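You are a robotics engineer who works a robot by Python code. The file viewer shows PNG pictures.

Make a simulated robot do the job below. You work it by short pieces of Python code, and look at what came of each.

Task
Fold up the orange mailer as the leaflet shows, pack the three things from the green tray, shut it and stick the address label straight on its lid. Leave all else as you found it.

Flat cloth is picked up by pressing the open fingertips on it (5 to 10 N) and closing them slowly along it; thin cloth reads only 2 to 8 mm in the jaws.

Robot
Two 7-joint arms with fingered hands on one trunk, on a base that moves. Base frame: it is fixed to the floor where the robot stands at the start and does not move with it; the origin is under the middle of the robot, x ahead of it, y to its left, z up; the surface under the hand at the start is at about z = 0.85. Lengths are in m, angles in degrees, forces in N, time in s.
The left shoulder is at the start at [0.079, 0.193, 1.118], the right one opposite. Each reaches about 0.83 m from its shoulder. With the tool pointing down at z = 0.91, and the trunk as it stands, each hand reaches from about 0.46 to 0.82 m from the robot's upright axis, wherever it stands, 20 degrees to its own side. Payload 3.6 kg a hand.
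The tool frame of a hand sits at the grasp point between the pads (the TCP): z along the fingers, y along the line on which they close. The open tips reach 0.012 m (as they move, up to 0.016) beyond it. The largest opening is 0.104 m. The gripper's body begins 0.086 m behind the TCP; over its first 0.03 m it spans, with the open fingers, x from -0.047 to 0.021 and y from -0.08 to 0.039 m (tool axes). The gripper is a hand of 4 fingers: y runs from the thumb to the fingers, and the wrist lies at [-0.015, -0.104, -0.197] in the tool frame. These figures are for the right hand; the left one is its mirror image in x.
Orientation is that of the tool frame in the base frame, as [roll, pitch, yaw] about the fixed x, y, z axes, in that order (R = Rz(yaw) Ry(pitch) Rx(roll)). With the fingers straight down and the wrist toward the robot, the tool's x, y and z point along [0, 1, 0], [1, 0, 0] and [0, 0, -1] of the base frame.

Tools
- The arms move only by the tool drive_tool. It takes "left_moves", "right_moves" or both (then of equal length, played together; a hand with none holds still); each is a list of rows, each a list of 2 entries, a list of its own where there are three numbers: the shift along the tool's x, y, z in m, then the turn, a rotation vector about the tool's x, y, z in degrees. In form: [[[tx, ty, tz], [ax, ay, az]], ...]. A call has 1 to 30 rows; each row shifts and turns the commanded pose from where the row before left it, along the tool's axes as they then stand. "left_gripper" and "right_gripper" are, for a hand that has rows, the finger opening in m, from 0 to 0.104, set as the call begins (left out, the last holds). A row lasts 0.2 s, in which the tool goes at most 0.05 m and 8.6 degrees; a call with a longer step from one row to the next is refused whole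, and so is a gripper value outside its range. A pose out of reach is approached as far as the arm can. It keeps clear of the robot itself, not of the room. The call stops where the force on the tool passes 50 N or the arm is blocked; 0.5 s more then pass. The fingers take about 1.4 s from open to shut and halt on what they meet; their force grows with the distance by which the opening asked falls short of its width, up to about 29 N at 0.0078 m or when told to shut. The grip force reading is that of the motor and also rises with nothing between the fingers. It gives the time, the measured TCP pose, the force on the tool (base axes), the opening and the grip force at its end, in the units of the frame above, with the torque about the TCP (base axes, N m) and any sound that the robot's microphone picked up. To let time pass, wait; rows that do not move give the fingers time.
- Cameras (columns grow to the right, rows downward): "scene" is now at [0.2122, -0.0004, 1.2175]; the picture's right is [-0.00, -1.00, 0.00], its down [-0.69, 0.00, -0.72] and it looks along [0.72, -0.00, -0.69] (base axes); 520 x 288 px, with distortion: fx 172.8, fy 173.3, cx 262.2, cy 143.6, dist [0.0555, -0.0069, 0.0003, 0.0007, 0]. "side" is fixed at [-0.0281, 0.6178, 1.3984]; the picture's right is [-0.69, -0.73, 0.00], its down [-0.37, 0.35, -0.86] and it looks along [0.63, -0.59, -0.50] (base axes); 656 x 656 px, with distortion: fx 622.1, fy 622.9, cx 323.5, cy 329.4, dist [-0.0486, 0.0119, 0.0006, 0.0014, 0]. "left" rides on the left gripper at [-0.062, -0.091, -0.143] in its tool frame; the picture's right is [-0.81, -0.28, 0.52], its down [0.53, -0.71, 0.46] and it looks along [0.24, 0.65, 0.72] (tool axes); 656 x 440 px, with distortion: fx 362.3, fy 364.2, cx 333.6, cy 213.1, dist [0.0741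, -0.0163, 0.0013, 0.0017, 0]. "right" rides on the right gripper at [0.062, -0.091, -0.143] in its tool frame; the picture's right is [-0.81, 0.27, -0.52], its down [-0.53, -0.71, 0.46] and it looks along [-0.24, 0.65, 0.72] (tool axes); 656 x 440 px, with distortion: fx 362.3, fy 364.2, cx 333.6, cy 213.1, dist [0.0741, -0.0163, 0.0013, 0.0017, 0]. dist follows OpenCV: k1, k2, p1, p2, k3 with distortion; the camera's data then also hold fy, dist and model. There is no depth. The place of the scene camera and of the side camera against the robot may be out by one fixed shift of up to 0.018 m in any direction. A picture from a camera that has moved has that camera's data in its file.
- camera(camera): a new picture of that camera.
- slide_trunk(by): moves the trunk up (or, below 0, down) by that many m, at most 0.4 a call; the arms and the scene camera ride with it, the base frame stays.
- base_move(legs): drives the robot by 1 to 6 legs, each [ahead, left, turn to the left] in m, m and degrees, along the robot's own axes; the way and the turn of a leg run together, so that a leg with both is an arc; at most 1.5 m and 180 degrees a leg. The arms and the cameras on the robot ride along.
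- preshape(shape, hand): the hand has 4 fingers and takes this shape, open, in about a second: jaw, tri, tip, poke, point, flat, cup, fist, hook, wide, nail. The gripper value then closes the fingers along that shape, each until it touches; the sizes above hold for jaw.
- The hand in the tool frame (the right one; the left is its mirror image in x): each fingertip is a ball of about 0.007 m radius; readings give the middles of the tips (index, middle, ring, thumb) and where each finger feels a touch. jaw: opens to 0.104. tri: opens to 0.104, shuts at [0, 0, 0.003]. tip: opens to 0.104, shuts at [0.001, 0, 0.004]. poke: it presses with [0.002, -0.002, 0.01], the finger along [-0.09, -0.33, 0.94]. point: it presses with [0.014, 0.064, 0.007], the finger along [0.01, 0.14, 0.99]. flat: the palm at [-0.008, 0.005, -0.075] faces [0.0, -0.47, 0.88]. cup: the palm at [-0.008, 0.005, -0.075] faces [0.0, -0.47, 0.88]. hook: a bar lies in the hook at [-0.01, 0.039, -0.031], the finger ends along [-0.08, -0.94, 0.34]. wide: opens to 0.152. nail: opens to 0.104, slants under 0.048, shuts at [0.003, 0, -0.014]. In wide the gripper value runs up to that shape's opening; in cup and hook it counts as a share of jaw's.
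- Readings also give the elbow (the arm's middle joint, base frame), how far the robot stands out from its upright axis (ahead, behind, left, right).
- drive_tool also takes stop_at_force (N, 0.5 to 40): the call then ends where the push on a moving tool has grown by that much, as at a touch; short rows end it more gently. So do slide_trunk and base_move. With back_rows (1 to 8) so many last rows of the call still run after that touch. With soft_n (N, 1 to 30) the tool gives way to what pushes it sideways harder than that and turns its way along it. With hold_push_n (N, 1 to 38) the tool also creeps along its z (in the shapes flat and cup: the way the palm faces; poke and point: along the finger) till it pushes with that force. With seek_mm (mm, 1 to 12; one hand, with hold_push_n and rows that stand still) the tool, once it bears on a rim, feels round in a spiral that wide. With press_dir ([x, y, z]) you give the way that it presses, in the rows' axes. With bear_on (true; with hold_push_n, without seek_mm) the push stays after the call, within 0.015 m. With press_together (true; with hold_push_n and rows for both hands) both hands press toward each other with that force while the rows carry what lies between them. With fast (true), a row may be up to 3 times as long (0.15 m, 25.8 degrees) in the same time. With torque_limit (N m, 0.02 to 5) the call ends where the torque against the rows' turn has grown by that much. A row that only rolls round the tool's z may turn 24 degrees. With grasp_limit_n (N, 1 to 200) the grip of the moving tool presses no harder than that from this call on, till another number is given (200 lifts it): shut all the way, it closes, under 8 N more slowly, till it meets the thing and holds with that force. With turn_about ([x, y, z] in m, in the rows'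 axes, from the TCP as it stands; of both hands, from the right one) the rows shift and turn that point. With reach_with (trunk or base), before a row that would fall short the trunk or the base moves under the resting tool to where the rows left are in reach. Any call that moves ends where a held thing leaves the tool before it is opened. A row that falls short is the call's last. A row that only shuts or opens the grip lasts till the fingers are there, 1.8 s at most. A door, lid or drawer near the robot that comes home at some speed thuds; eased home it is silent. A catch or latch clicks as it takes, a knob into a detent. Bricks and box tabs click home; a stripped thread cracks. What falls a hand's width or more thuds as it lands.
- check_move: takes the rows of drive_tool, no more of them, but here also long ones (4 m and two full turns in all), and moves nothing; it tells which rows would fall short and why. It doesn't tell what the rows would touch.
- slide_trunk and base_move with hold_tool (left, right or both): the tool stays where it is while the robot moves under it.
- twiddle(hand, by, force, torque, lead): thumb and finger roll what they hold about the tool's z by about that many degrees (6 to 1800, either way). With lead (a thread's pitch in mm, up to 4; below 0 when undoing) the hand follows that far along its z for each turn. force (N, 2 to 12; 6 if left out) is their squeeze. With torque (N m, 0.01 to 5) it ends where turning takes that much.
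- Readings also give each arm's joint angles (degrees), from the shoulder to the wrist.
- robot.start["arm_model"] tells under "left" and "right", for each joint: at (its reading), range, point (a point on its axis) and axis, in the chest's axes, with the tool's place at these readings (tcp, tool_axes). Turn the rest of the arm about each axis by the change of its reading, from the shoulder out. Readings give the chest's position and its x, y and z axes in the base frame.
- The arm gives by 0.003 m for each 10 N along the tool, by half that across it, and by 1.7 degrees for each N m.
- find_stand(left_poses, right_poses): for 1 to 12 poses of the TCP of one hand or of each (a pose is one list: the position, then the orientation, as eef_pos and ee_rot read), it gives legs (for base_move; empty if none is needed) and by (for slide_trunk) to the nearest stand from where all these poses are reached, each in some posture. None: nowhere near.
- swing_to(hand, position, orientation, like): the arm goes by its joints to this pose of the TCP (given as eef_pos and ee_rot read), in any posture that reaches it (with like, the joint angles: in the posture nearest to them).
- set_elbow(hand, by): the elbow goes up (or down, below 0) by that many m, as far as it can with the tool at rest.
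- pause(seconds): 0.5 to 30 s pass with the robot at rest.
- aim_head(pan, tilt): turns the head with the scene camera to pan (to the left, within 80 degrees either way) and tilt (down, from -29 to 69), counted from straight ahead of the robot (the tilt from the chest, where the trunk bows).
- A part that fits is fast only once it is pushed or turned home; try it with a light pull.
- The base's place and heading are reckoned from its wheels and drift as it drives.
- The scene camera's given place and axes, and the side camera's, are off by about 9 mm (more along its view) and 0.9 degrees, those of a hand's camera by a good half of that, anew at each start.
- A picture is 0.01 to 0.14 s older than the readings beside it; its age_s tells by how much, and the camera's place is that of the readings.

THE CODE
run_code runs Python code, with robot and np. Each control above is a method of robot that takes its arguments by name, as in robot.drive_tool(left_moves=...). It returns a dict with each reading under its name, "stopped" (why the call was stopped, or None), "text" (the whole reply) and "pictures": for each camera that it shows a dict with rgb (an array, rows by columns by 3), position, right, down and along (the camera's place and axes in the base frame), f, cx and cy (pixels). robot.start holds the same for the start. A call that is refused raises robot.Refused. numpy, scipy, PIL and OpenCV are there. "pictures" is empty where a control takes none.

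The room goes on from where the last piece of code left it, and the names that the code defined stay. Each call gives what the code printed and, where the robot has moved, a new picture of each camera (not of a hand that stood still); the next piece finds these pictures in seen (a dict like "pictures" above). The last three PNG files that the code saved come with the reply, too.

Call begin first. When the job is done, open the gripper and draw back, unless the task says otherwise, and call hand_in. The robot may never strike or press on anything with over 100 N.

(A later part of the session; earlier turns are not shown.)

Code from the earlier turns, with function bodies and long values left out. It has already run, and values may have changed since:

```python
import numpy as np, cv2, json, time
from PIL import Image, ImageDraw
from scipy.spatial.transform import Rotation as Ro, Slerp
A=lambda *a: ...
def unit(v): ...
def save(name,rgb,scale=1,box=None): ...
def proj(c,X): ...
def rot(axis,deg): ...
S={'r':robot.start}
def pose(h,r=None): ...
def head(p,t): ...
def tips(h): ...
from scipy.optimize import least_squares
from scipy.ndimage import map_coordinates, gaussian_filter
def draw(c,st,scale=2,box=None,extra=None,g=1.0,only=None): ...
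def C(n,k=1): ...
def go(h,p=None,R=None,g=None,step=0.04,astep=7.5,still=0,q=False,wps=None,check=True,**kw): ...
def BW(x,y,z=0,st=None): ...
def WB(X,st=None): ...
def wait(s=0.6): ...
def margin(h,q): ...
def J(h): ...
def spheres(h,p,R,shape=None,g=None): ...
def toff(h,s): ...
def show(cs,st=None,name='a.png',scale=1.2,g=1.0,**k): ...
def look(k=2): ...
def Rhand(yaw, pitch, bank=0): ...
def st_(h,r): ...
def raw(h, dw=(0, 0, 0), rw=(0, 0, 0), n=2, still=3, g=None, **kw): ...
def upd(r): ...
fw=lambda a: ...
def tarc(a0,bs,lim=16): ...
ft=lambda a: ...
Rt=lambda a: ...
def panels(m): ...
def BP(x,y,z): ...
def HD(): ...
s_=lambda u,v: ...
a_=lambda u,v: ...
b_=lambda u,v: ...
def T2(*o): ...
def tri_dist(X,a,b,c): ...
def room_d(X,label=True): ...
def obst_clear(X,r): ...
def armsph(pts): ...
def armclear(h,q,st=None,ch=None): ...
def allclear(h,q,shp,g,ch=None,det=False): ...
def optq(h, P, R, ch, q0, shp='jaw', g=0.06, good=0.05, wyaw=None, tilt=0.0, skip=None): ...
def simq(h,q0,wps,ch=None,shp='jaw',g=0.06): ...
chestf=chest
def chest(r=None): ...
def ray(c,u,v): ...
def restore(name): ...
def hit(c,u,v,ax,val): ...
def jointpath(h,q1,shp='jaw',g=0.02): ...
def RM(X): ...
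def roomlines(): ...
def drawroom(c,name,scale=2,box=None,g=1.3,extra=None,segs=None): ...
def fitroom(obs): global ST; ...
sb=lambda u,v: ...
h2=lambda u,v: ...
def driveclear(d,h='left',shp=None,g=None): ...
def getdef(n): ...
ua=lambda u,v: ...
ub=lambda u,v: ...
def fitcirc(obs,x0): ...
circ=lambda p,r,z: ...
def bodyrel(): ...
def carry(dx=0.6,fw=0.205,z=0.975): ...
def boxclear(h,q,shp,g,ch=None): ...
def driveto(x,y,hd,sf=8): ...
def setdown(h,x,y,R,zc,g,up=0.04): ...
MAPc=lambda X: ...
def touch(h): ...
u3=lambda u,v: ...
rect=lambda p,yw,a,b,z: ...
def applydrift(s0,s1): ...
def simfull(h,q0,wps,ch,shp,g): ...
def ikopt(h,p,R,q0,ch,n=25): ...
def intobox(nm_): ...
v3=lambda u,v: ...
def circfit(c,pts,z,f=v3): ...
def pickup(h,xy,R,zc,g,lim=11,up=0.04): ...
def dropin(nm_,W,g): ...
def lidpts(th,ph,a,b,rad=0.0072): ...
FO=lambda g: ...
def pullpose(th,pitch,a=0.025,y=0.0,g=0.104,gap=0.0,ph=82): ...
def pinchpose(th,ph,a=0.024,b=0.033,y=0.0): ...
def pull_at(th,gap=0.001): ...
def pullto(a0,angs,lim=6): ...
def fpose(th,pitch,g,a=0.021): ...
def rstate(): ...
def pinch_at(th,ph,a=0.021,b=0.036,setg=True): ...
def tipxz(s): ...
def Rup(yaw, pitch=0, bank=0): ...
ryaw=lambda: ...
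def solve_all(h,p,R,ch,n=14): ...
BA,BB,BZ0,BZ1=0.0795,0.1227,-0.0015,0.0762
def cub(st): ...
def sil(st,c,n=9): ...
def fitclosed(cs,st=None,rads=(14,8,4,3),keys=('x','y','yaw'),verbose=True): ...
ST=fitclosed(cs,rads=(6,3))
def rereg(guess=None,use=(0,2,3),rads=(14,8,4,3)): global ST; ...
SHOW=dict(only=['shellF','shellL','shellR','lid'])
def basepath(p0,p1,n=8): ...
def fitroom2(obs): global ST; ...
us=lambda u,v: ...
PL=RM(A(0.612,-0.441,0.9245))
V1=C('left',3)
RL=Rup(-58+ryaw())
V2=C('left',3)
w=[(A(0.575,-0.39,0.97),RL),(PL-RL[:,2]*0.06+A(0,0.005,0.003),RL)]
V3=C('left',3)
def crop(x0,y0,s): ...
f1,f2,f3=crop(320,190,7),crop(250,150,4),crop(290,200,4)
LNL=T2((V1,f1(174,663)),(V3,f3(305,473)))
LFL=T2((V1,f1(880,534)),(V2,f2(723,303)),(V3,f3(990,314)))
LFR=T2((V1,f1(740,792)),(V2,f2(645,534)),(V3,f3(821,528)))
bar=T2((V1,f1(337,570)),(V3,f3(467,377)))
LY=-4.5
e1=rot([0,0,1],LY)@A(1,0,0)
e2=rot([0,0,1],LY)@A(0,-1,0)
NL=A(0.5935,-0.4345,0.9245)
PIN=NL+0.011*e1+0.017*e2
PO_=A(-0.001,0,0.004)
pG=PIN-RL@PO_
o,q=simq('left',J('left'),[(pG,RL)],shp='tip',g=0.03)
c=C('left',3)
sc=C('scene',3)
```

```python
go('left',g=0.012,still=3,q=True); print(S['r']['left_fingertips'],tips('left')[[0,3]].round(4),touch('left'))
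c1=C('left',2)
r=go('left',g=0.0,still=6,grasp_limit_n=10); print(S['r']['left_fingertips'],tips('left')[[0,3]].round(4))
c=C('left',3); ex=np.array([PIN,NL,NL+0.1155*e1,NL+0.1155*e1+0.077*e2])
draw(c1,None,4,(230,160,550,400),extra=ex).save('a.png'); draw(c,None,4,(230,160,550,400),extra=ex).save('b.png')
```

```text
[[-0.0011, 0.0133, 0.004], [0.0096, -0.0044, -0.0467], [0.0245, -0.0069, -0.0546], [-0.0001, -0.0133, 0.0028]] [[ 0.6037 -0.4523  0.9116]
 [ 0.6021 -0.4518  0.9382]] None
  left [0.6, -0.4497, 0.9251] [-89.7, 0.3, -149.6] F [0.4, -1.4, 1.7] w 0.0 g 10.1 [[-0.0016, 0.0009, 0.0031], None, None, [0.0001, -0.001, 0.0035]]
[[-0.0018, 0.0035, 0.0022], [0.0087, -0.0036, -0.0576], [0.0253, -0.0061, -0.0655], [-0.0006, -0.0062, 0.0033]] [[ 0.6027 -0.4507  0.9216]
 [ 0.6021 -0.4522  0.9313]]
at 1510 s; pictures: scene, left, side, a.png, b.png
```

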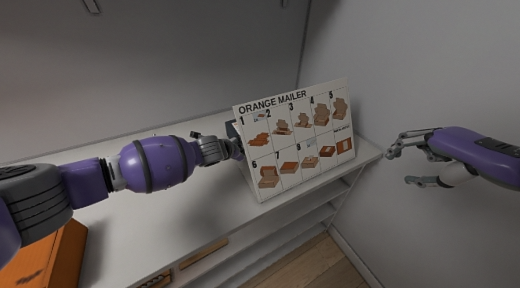

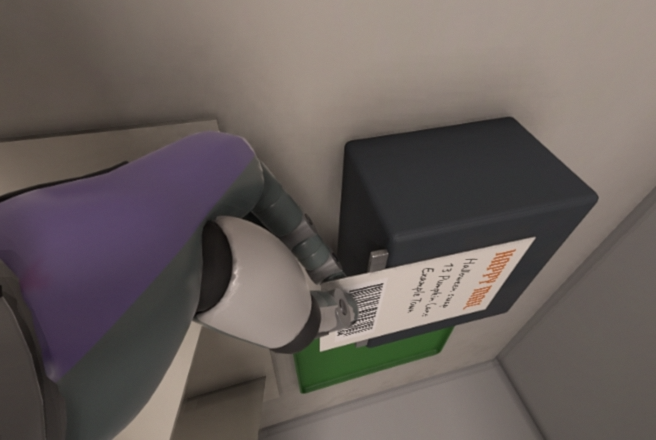

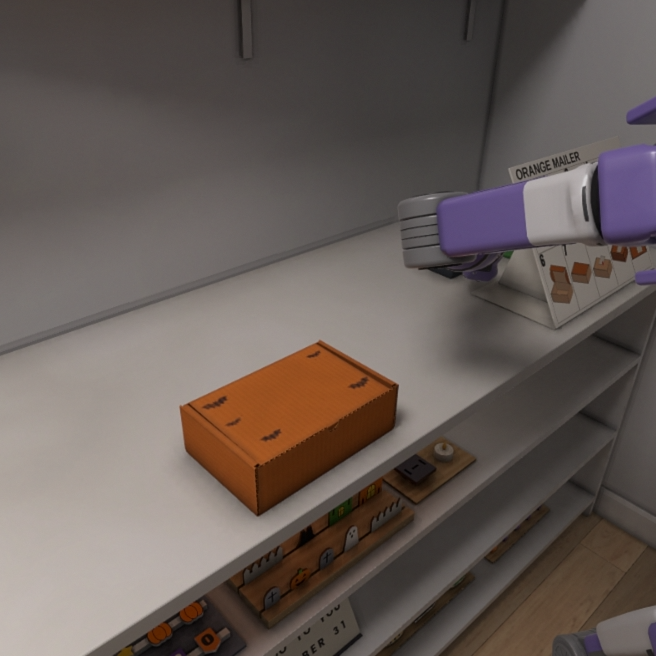

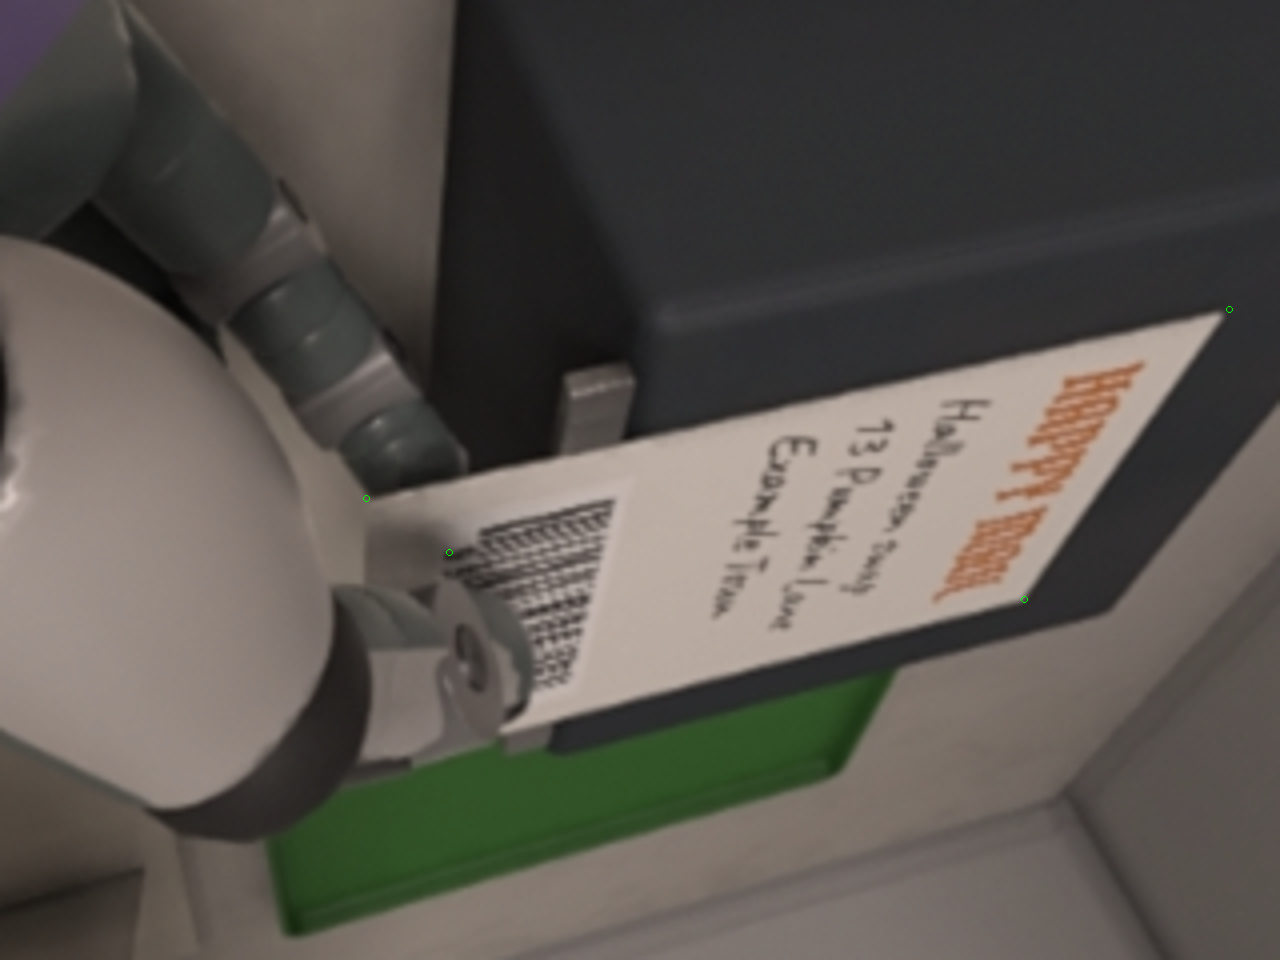

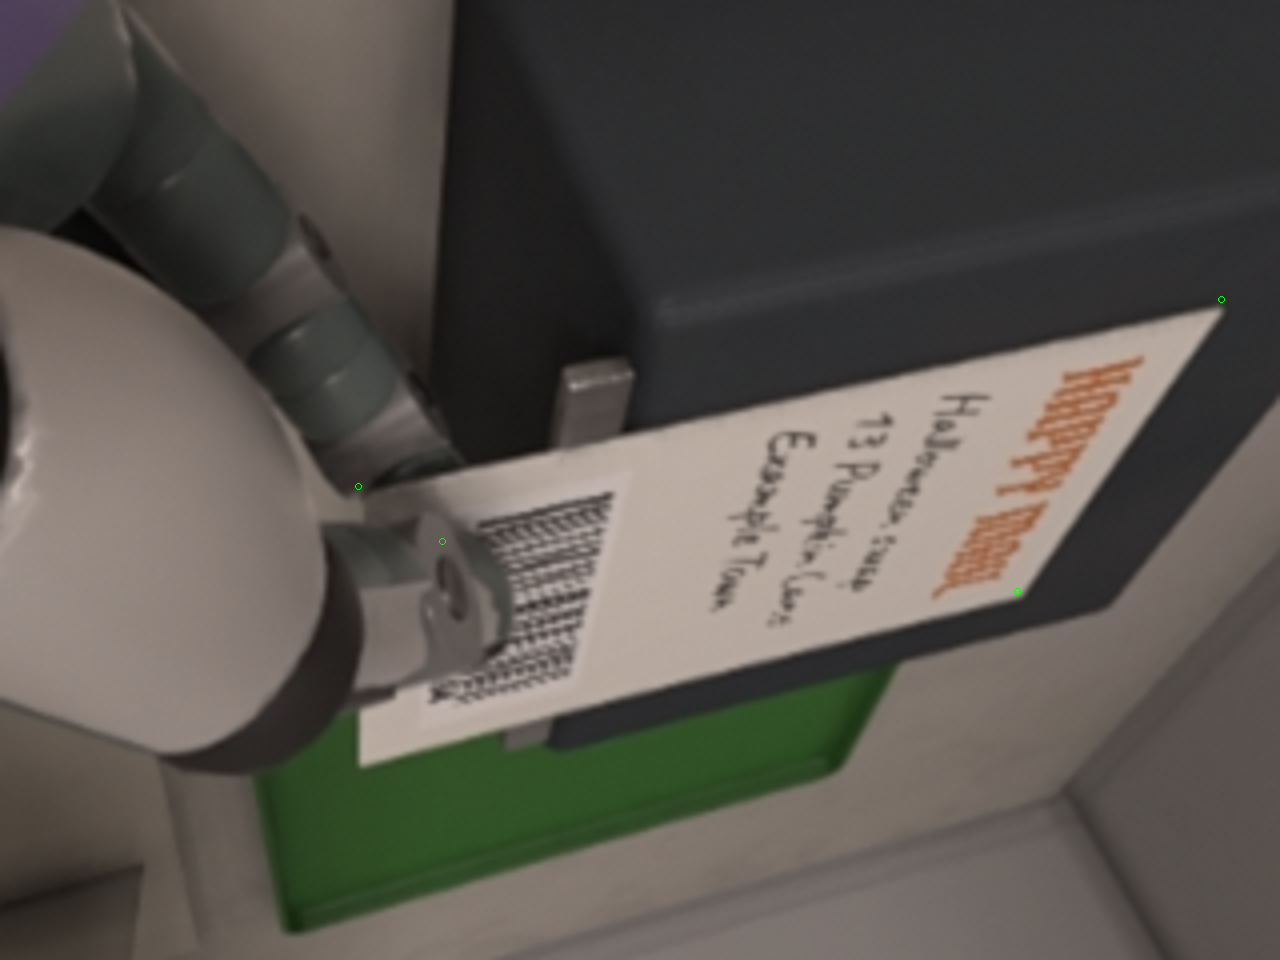

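```python
def MF(h):
    r=S['r']; return A(r.get(h+'_mean force',r[h+'_wrist_force'])).round(1)
ims=[]
for d in ((0,0,0.003),(-0.001,0,0.003),(-0.002,0,0.004)):
    r=raw('left',d,n=3,still=4); print(MF('left'),touch('left'),pose('left')[0].round(4))
    c=C('left',2); ims.append(np.array(draw(c,None,2,(230,130,610,400))))
    if np.linalg.norm(MF('left'))>6: break
while len(ims)<4: ims.append(ims[0]*0)
Image.fromarray(np.vstack([np.hstack(ims[:2]),np.hstack(ims[2:])])).save('a.png')
```

```text
w 0.0 g 10.6 F [0.  0.3 0.1] {}
[0.  0.3 0.1] [[-0.0021, -0.0003, 0.0037], None, None, [-0.0008, -0.0001, 0.0031]] [ 0.6001 -0.4502  0.9274]
w 0.0 g 10.5 F [ 0.4  0.1 -0.2] {}
[ 0.4  0.1 -0.2] [[-0.0017, -0.0004, 0.0032], None, None, [-0.001, -0.0005, 0.0033]] [ 0.5994 -0.4486  0.9302]
w 0.0 g 10.1 F [0.  0.  0.1] {}
[0.  0.  0.1] [[-0.002, -0.0008, 0.0034], None, None, [-0.0001, 0.0001, 0.0032]] [ 0.5972 -0.45    0.9332]
at 1514 s; pictures: scene, left, side, a.png
```

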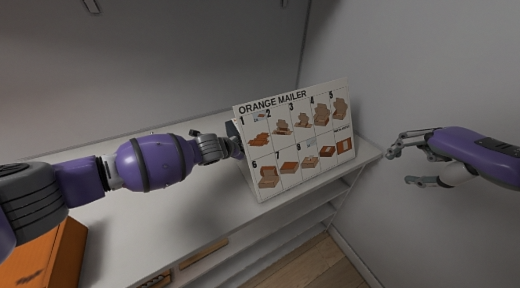

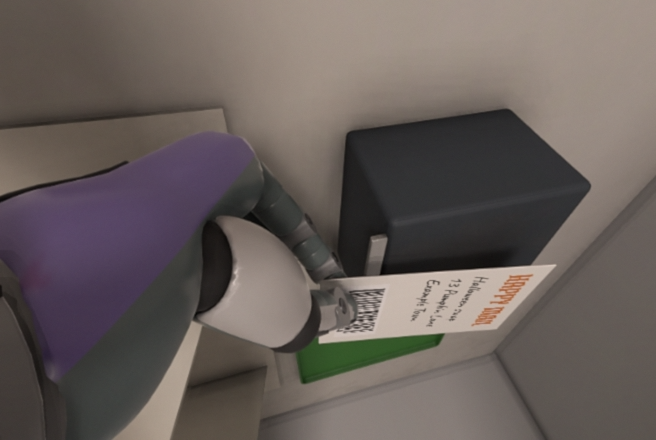

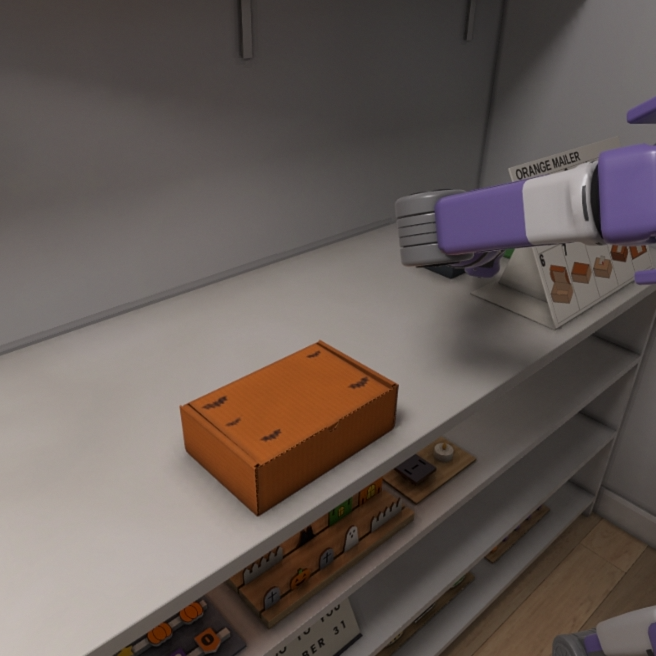

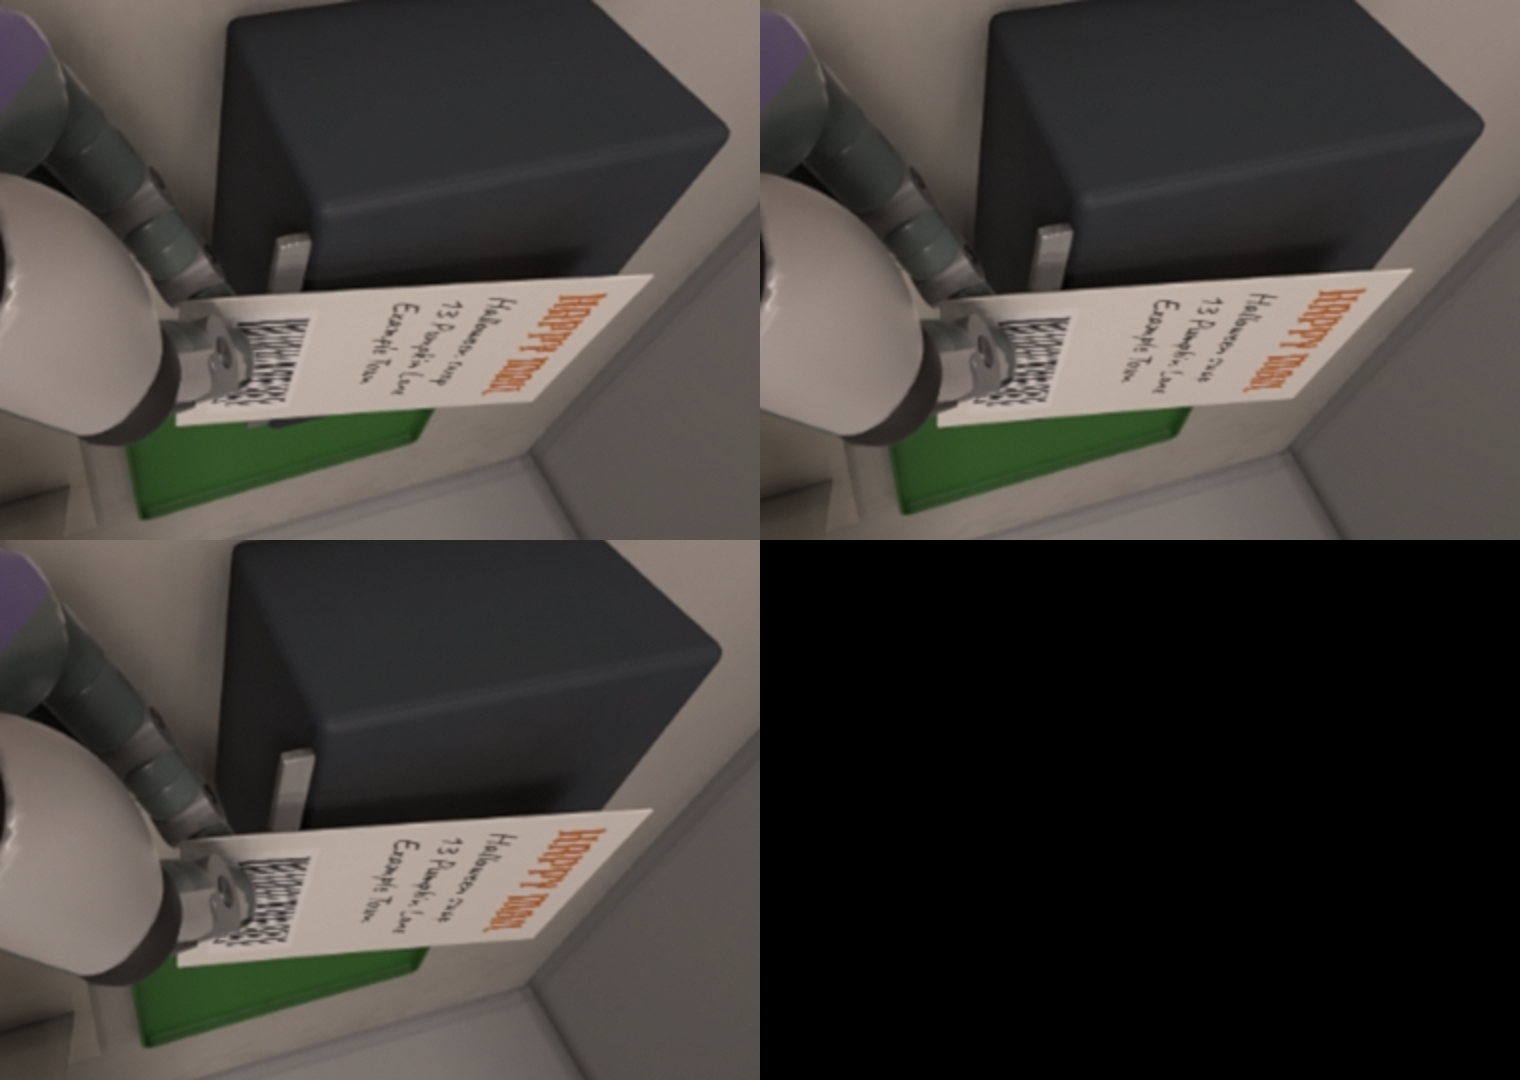

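```python
p,R=pose('left'); w=[(p+A(0,0.005,0.03),R),(p+A(-0.005,0.08,0.05),R),(A(0.57,-0.30,1.0),R)]
print(simq('left',J('left'),w,shp='tip',g=0.0))
go('left',wps=w,step=0.008,still=2); print(J('left'))
c=C('left',3); sc=C('scene',3)
save('a.png',c['rgb'],5,(300,240,580,380)); save('b.png',np.clip(sc['rgb']*1.2,0,255).astype(np.uint8),8,(130,70,290,190))
```

```text
([(42, 53, 2), (42, 76, 29), (29, 152, 82)], array([  81.6166,   69.5318,  -84.4265,  114.9355,   31.1727,  -31.2028, -127.8945]))
  left [0.5673, -0.3013, 1.0023] [-89.7, -0.1, -149.7] F [0.1, 0.1, -0.3] w 0.0 g 10.2 [[-0.0032, 0.001, 0.0039], None, None, [-0.003, -0.0004, 0.0031]]
[  81.5   69.3  -84.3  115.3   30.7  -31.8 -127.4]
at 1519 s; pictures: scene, left, side, a.png, b.png
```

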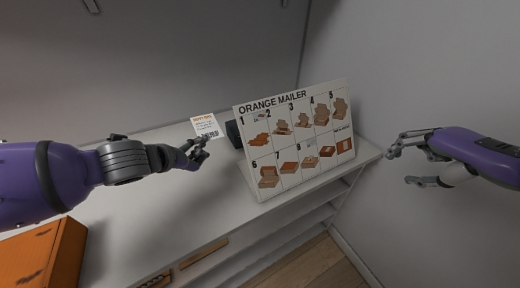

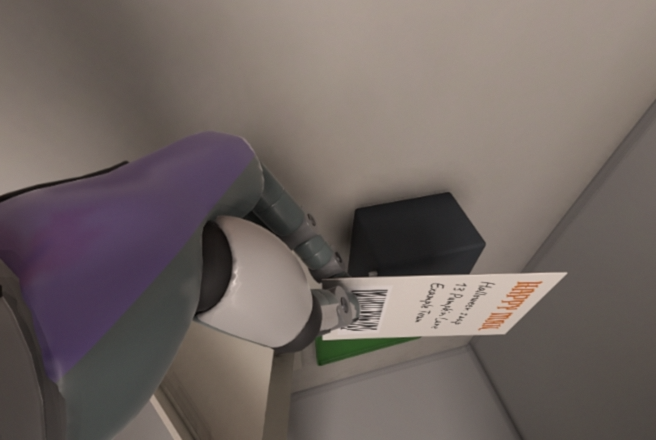

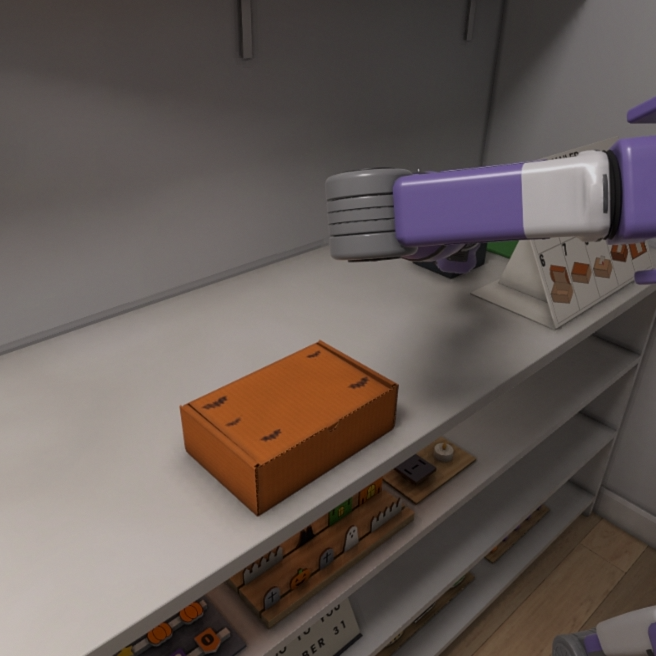

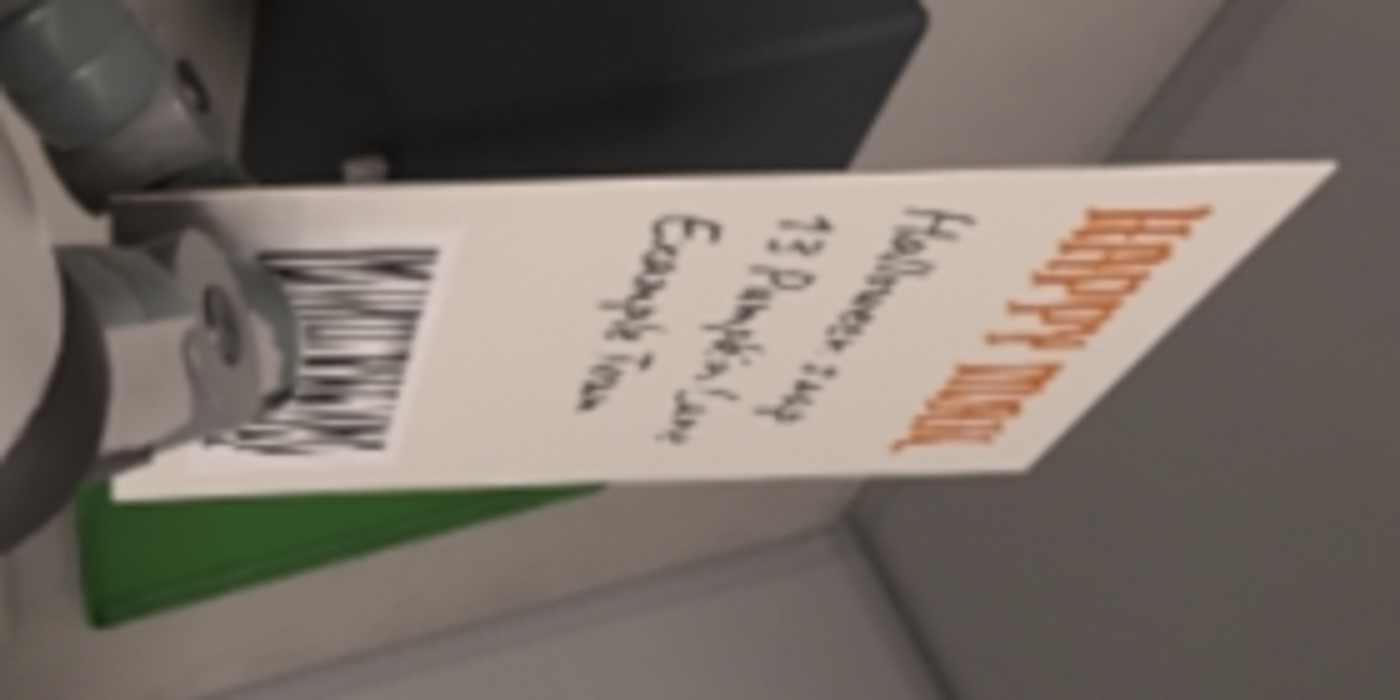

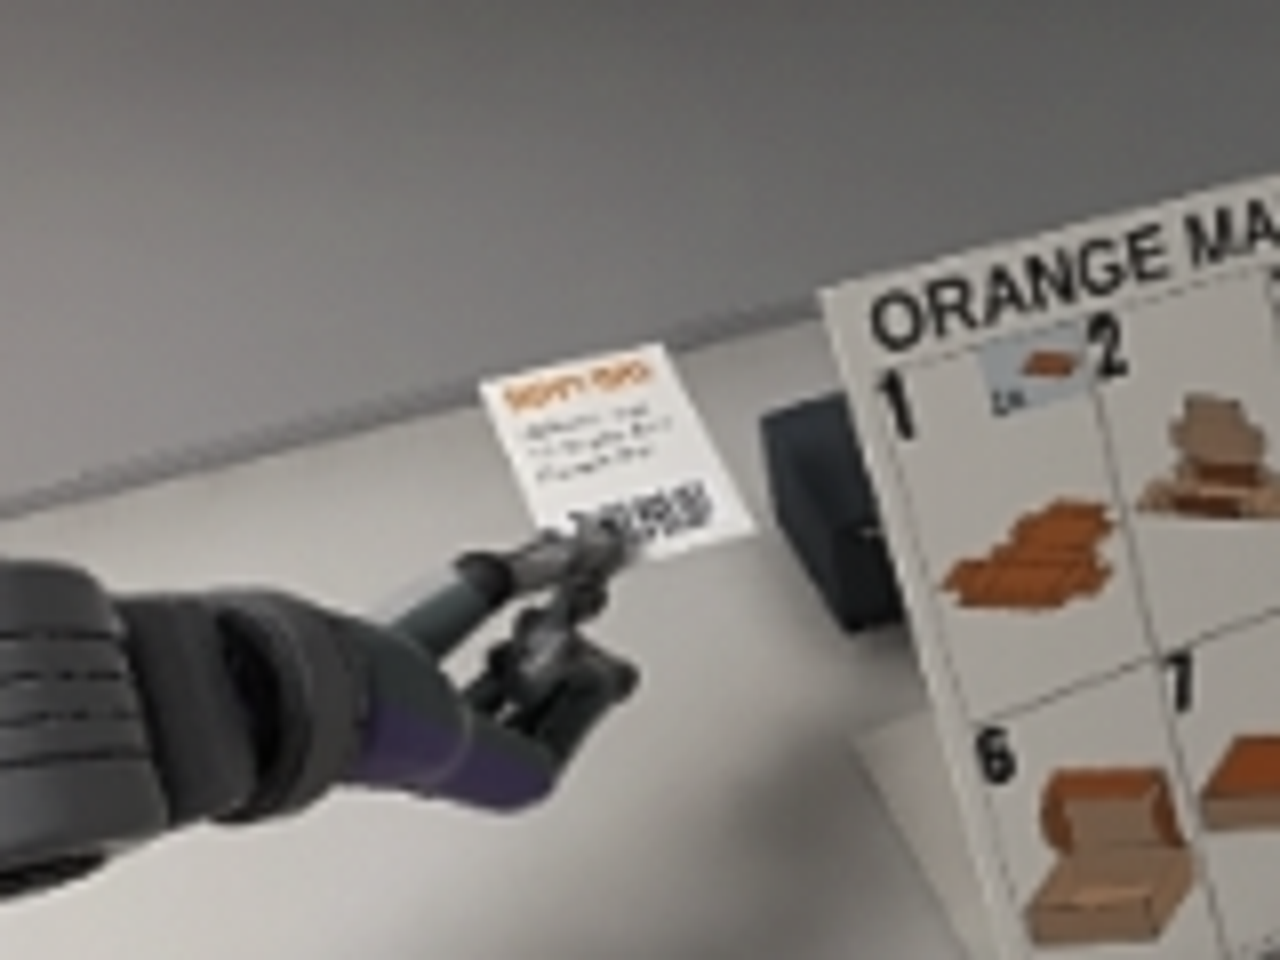

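```python
LLn,LWd=0.1155,0.077
LC=np.array([[0,0,0],[LLn,0,0],[LLn,-LWd,0],[0,-LWd,0.]])   # NL, FL, FR, NR
def lab_world(L,h='left'):
    p,R=pose(h); return p+R@L[0],R@L[1]
def lab_pnp(obs,L0,h='left',pin=None):
    p,R=pose(h)
    def mk(x): return L0[0]+x[:3],Ro.from_rotvec(x[3:]).as_matrix()@L0[1]
    def f(x):
        t,Rl=mk(x); X=p+(t+LC@Rl.T)@R.T; r=[(proj(c,X[i][None])[0]-A(uv))*w_ for c,i,uv,w_ in obs]
        if pin is not None: r.append([((pin-t)@Rl[:,2])/0.0007])
        return np.concatenate(r)
    s=least_squares(f,np.zeros(6),x_scale=[.01]*3+[.1]*3); print('res',s.fun.round(1)); return mk(s.x)
def pinpt(h='left'):
    t=touch(h); return (A(t[0])+A(t[3]))/2 if t and t[0] and t[3] else A(-0.001,0,0.0035)
def lab_rep(L,h='left'):
    t,Rl=lab_world(L,h); e=Ro.from_matrix(Rl).as_euler('ZYX',degrees=True); print('label yaw %.1f pitch(+far end down) %.1f roll(+left up) %.1f'%tuple(e),'pinch on label',(L[1].T@(pinpt(h)-L[0])).round(4))
L0=(RL.T@(NL-pG),RL.T@rot([0,0,1],LY)); f5=crop(300,240,5)
LH=lab_pnp([(c,0,f5(110,197),0.6),(c,1,f5(1338,160),1),(c,2,f5(1028,470),1),(c,3,f5(112,502),1)],L0,pin=pinpt()); lab_rep(LH)
def lab_fit(cs,L,h='left',rads=(8,4,2.5),pin=True,mask=None):
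    p,R=pose(h); ts=np.linspace(0.08,0.92,10)
    for rad in rads:
        obs=[]; X=p+(L[0]+LC@L[1].T)@R.T
        for c in cs:
            G_=gaussian_filter(c['rgb'][...,2].astype(float),0.6); rr=rad if c['name']!='scene' else max(1.5,rad/2.5); s=np.arange(-rr,rr+.01,0.25); uc=proj(c,X.mean(0)[None])[0]; Hh,Ww=G_.shape
            for i in range(4):
                for t in ts:
                    Pl=LC[i]*(1-t)+LC[(i+1)%4]*t
                    if mask is not None and mask(Pl,c): continue
                    Y=X[i]*(1-t)+X[(i+1)%4]*t; uv=proj(c,np.array([Y,Y+0.01*(X[(i+1)%4]-X[i])])); u=uv[0]
                    if not np.isfinite(uv).all() or u[0]<rr+2 or u[1]<rr+2 or u[0]>Ww-rr-2 or u[1]>Hh-rr-2: continue
                    tg_=unit(uv[1]-u); nn=A(-tg_[1],tg_[0]); nn*=np.sign((uc-u)@nn)
                    gr=np.gradient(map_coordinates(G_,[u[1]+s*nn[1],u[0]+s*nn[0]],order=3,prefilter=False))*4; j=np.argmax(gr)
                    if gr[j]<5 or j<2 or j>len(s)-3: continue
                    obs.append((c,Pl,u+s[j]*nn,nn))
        def mk(x): return L[0]+x[:3],Ro.from_rotvec(x[3:]).as_matrix()@L[1]
        def f(x):
            t,Rl=mk(x); r=[(proj(c,(p+R@(t+Rl@Pl))[None])[0]-u)@nn for c,Pl,u,nn in obs]
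            return np.r_[r,[((pinpt(h)-t)@Rl[:,2])/0.0007 if pin else 0],x[:3]/0.01,x[3:]/0.3]
        so=least_squares(f,np.zeros(6),loss='cauchy',f_scale=max(0.6,rad/5),x_scale=[.01]*3+[.1]*3); L=mk(so.x)
    print('med',round(np.median(abs(so.fun[:len(obs)])),2),'n',len(obs),end=' '); lab_rep(L,h); return L
mL=lambda Pl,c: Pl[0]<0.022 and Pl[1]>-0.062
LH=lab_fit([c],LH,mask=mL)
for i in range(3):
    wait(2); c=C('left',2); LH=lab_fit([c],LH,mask=mL); print(A(S['r']['left_fingertips'])[[0,3]].tolist())
```

```text
res [-0.5  0.6  0.8 -0.  -0.5 -0.2 -0.2  0.7  1.3]
label yaw -2.9 pitch(+far end down) -12.4 roll(+left up) 3.0 pinch on label [ 0.0105 -0.0167  0.0009]
med 0.04 n 29 label yaw -2.8 pitch(+far end down) -12.8 roll(+left up) 3.2 pinch on label [ 0.0123 -0.0192  0.0002]
med 0.04 n 29 label yaw -2.7 pitch(+far end down) -12.9 roll(+left up) 3.2 pinch on label [ 0.0121 -0.0186  0.0004]
[[-0.004, 0.0036, 0.0042], [-0.0012, -0.0057, 0.0028]]
med 0.05 n 30 label yaw -4.9 pitch(+far end down) -6.2 roll(+left up) -0.6 pinch on label [ 0.009  -0.0177  0.0018]
[[-0.0017, 0.0038, 0.0038], [-0.0012, -0.0057, 0.003]]
med 0.06 n 30 label yaw -5.0 pitch(+far end down) -7.1 roll(+left up) -0.3 pinch on label [ 0.0092 -0.0176  0.0011]
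[[-0.002, 0.0034, 0.0033], [-0.0001, -0.0059, 0.0028]]
at 1525 s; pictures: scene, side
```

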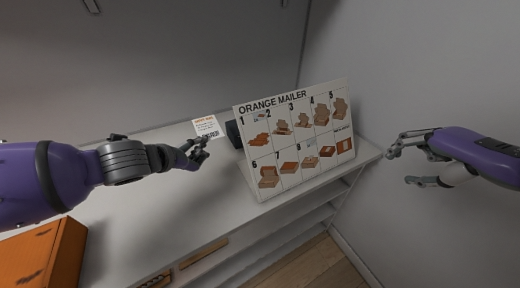

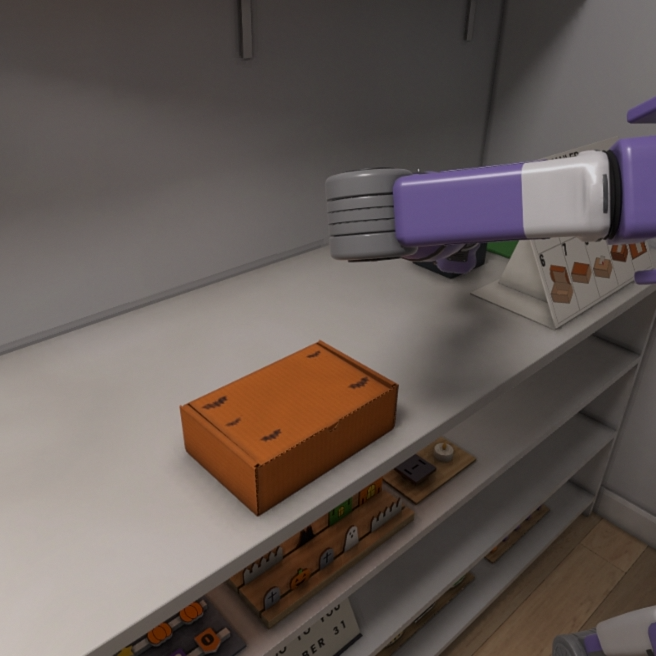

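```python
go('left',still=3,grasp_limit_n=6,q=True); print(S['r'].get('left_grip_force'),touch('left'))
for i in range(6):
    wait(1.5); c=C('left',1); LH=lab_fit([c],LH,mask=mL,rads=(14,6,3)); print('   ',A(S['r']['left_fingertips'])[[0,3]].tolist(),S['r'].get('left_grip_force'))
t,Rl=lab_world(LH); draw(c,None,4,(280,220,600,400),extra=t+LC@Rl.T).save('a.png')
```

```text
6.0 [[-0.0011, -0.001, 0.0038], None, None, [-0.0011, -0.0007, 0.003]]
med 0.06 n 30 label yaw -5.4 pitch(+far end down) -7.1 roll(+left up) 0.4 pinch on label [ 0.0095 -0.0168  0.0019]
    [[-0.002, 0.0039, 0.0046], [0.0002, -0.0076, 0.003]] 5.9
med 0.09 n 30 label yaw -5.4 pitch(+far end down) -7.1 roll(+left up) 0.4 pinch on label [ 0.0096 -0.0174  0.0024]
    [[-0.002, 0.0039, 0.0046], [0.0002, -0.0076, 0.003]] 6.5
med 0.05 n 30 label yaw -5.2 pitch(+far end down) -7.3 roll(+left up) 1.2 pinch on label [ 0.0099 -0.0169  0.0018]
    [[-0.002, 0.0039, 0.0046], [0.0002, -0.0076, 0.003]] 5.8
med 0.07 n 30 label yaw -5.3 pitch(+far end down) -7.3 roll(+left up) 1.1 pinch on label [ 0.0102 -0.0173  0.0016]
    [[-0.002, 0.0039, 0.0046], [0.0002, -0.0076, 0.003]] 5.9
med 0.06 n 30 label yaw -5.3 pitch(+far end down) -7.2 roll(+left up) 1.2 pinch on label [ 0.0095 -0.0178  0.001 ]
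    [[-0.002, 0.0039, 0.0046], [0.0002, -0.0076, 0.003]] 5.8
med 0.06 n 30 label yaw -5.3 pitch(+far end down) -7.3 roll(+left up) 1.1 pinch on label [ 0.0095 -0.0173  0.0019]
    [[-0.002, 0.0039, 0.0046], [0.0002, -0.0076, 0.003]] 5.9
at 1535 s; pictures: scene, side, a.png
```

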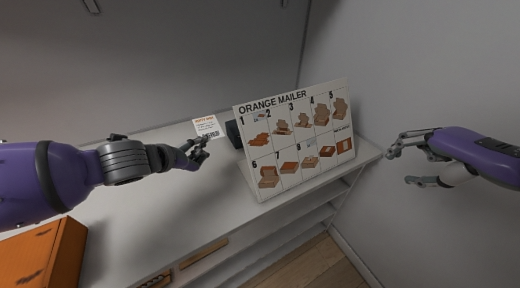

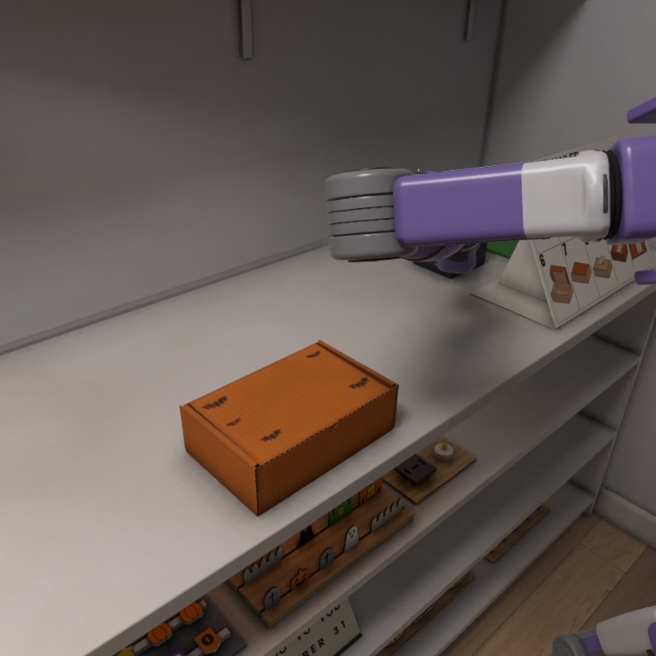

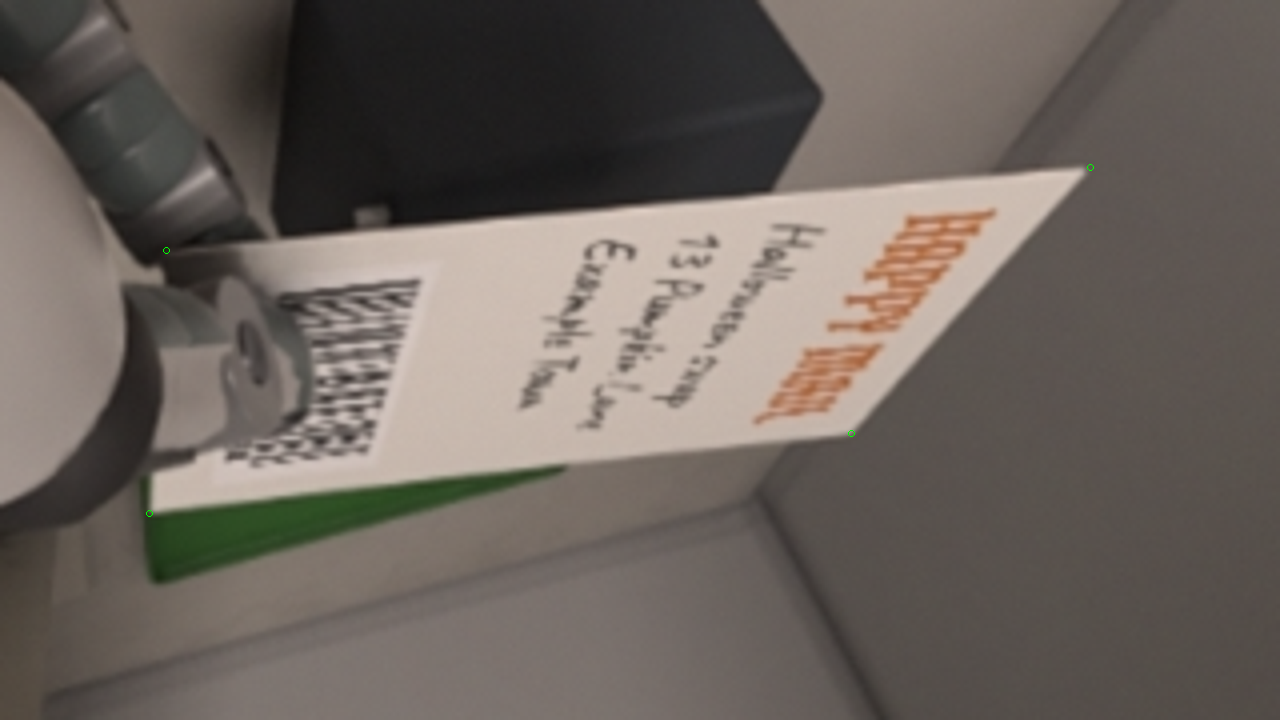

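```python
XF,YL=0.058,0.0185
def lidz(x): return 0.0769-(0.077-x)*np.tan(np.radians(1.6))
def laypose(tau,gap=0.0,L=None,dx=0,dy=0,dyaw=0):
    L=L or LH; Rl=rot([0,0,1],ST['yaw']+dyaw)@rot([0,1,0],tau)
    mid=BW(XF+dx,YL-LWd/2+dy,lidz(XF)+gap); t=mid-Rl@A(LLn,-LWd/2,0); R=Rl@L[1].T; return t-R@L[0],R
def topclear(h,p,R,shp,g):
    X,r,nm=spheres(h,p,R,shp,g); Bx=WB(X); d=np.linalg.norm(np.maximum(np.abs(Bx-A(0,0,0.037))-A(BA,BB,0.039),0),axis=1)-r; nm=np.array(nm); o={k:round(1000*d[nm==k].min()) for k in set(nm)}
    return {k:v for k,v in sorted(o.items(),key=lambda x:x[1]) if v<15}
for tau in (11,13,15,17):
    p,R=laypose(tau); print(tau,WB(p).round(3),topclear('left',p,R,'tip',0.0),topclear('left',p,R,'tip',0.01))
p,R=laypose(15); oth=spheres('left',p,R,'tip',0.0)
PINP=BW(0.046,-0.014,0.087)
for bx,by,hd,cz in ((-0.08,0.22,-4,1.25),(-0.12,0.25,-15,1.25),(-0.1,0.3,-20,1.25),(-0.14,0.2,-4,1.25),(-0.12,0.15,-4,1.25)):
    ch0=chestf(bx,by,hd,cz); q,e=ikopt('left',p,R,J('left'),ch0,n=4); res=[]
    for yw,pi in ((45,20),(65,20),(85,20)):
        Rr=Rhand(yw,pi); pr=PINP-Rr@toff('right','poke'); qr,er=ikopt('right',pr,Rr,A(60,50,-35,100,60,-70,0),ch0,n=4); X,r,_=spheres('right',pr,Rr,'poke',0)
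        res.append((round(margin('right',qr)) if er<1e-3 else -99,round(1000*(np.linalg.norm(X[:,None]-oth[0][None],axis=2)-oth[1]-r[:,None]).min())))
    print(bx,by,hd,cz,round(e,4),q.round(),round(margin('left',q)),res)
```

```text
11 [-0.049  0.004  0.098] {np.str_('mid'): -3, np.str_('index'): -2, np.str_('itip'): 5, np.str_('palm'): 6} {np.str_('mid'): -3, np.str_('index'): -3, np.str_('itip'): 1, np.str_('palm'): 6}
13 [-0.048  0.004  0.102] {np.str_('mid'): 1, np.str_('index'): 3, np.str_('itip'): 9, np.str_('palm'): 10} {np.str_('mid'): 1, np.str_('index'): 1, np.str_('itip'): 5, np.str_('palm'): 10}
15 [-0.047  0.004  0.106] {np.str_('mid'): 5, np.str_('index'): 8, np.str_('itip'): 13, np.str_('palm'): 13} {np.str_('mid'): 5, np.str_('index'): 6, np.str_('itip'): 9, np.str_('palm'): 13}
17 [-0.046  0.004  0.109] {np.str_('mid'): 10, np.str_('index'): 12} {np.str_('mid'): 10, np.str_('index'): 10, np.str_('itip'): 13}
-0.08 0.22 -4 1.25 0.0026 [  95.   42.  -98.  100.   90.  -32. -171.] 1 [(51, 50), (45, 63), (-99, 71)]
-0.12 0.25 -15 1.25 0.0 [  95.   50.  -98.   98.   91.  -30. -170.] 2 [(29, 50), (-99, 63), (-99, 71)]
-0.1 0.3 -20 1.25 0.0 [ 104.   49. -112.  104.   76.  -23. -146.] 26 [(29, 50), (-99, 63), (-99, 71)]
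-0.14 0.2 -4 1.25 0.0772 [  78.   37.  -69.   85.   90.  -51. -171.] 1 [(38, 50), (-99, 63), (-99, 71)]
-0.12 0.15 -4 1.25 0.0905 [  71.   44.  -61.   92.   90.  -54. -171.] 1 [(37, 50), (28, 63), (-99, 71)]
at 1535 s; pictures: none, as the robot has not moved
```

```python
res=[]
for bx in (-0.08,-0.03,0.02):
 for by in (0.28,0.35,0.42):
  for hd in (-10,-22,-35):
   for cz in (1.25,):
    ch0=chestf(bx,by,hd,cz); q,e=ikopt('left',p,R,A(100,55,-105,104,60,-25,-135),ch0,n=8); rr=[]
    for yw,pi in ((20,20),(45,20)):
        Rr=Rhand(yw,pi); pr=PINP-Rr@toff('right','poke'); qr,er=ikopt('right',pr,Rr,A(60,50,-35,100,60,-70,0),ch0,n=5); rr.append(round(margin('right',qr)) if er<1e-3 else -99)
    ml=round(margin('left',q)) if e<1e-3 else -99; res.append((min(ml,rr[1]),bx,by,hd,ml,rr,q.round().tolist()))
for r_ in sorted(res,reverse=True)[:10]: print(r_)
```

```text
(42, -0.03, 0.42, -10, 42, [50, 65], [91.0, 19.0, -95.0, 96.0, 57.0, -40.0, -130.0])
(38, 0.02, 0.42, -10, 38, [38, 54], [89.0, 19.0, -96.0, 106.0, 46.0, -44.0, -118.0])
(38, -0.03, 0.42, -22, 38, [53, 48], [91.0, 34.0, -95.0, 106.0, 48.0, -40.0, -118.0])
(38, -0.03, 0.35, -10, 38, [46, 61], [95.0, 31.0, -100.0, 106.0, 57.0, -35.0, -130.0])
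(34, -0.08, 0.35, -22, 39, [40, 34], [99.0, 45.0, -104.0, 105.0, 62.0, -29.0, -131.0])
(32, -0.08, 0.42, -10, 32, [62, 55], [100.0, 16.0, -105.0, 85.0, 74.0, -29.0, -140.0])
(31, -0.03, 0.28, -10, 31, [45, 57], [99.0, 43.0, -106.0, 113.0, 61.0, -29.0, -135.0])
(30, -0.08, 0.42, -22, 45, [45, 30], [98.0, 33.0, -102.0, 96.0, 61.0, -31.0, -127.0])
(30, -0.08, 0.28, -22, 31, [33, 30], [101.0, 57.0, -109.0, 111.0, 68.0, -25.0, -141.0])
(29, 0.02, 0.42, -22, 29, [48, 58], [87.0, 33.0, -93.0, 115.0, 39.0, -48.0, -110.0])
at 1535 s; pictures: none, as the robot has not moved
```

```python
b,Rb=bodyrel(); hd=S['r']['robot x, y, heading'][2]
w=[(b+Rb@A(0.55,0.12,1.04),Rup(hd-32))]; print(simq('left',J('left'),w,shp='tip',g=0))
go('left',wps=w,step=0.012,astep=3,q=True); print(J('left'),pose('left')[0],touch('left'))
b0=S['r']['robot x, y, heading']; print(basepath(b0,(-0.08,0.12,b0[2])),basepath((-0.08,0.12,b0[2]),(-0.08,0.12,-12)),basepath((-0.08,0.12,-12),(-0.04,0.33,-12)))
driveto(-0.08,0.12,b0[2])
r=upd(robot.base_move(legs=[[0,0,-12-S['r']['robot x, y, heading'][2]]],stop_at_force=8)); print(r['robot x, y, heading'],r['stopped'],touch('left'))
head(0,45); cs=look(2); LH=lab_fit([cs[2]],LH,mask=mL,rads=(20,10,5,3)); show(cs,ST,'b.png',scale=1.0,**SHOW)
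```

```text
([(23, 172, -7)], array([  88.1894,   60.0953,  -84.7073,  121.252 ,   37.041 ,  -41.0131, -131.9264]))
[  87.3   60.   -84.2  121.1   36.2  -41.2 -131.7] [ 0.4927 -0.3784  1.0382] [[-0.0007, -0.0012, 0.0043], None, None, [0.0002, -0.0017, 0.0035]]
[(-4, 238), (30, 248), (67, 258), (104, 267), (141, 277), (164, 287), (146, 297), (117, 308)] [(117, 308), (95, 284), (79, 263), (69, 244), (68, 228), (68, 217), (68, 212), (67, 214)] [(67, 214), (68, 233), (69, 253), (70, 230), (68, 209), (68, 191), (74, 175), (85, 164)]
base [-0.0784, 0.1208, -37.8] None [[-0.0005, -0.0002, 0.0035], None, None, [-0.0009, 0.0008, 0.0036]] {}
[-0.0807, 0.1181, -12.8] None [[-0.0006, 0.0003, 0.0031], None, None, [-0.0012, -0.0001, 0.003]]
med 0.02 n 29 label yaw 12.1 pitch(+far end down) -9.9 roll(+left up) 5.9 pinch on label [ 0.0107 -0.0171 -0.0001]
at 1549 s; pictures: scene, right, left, side, b.png
```

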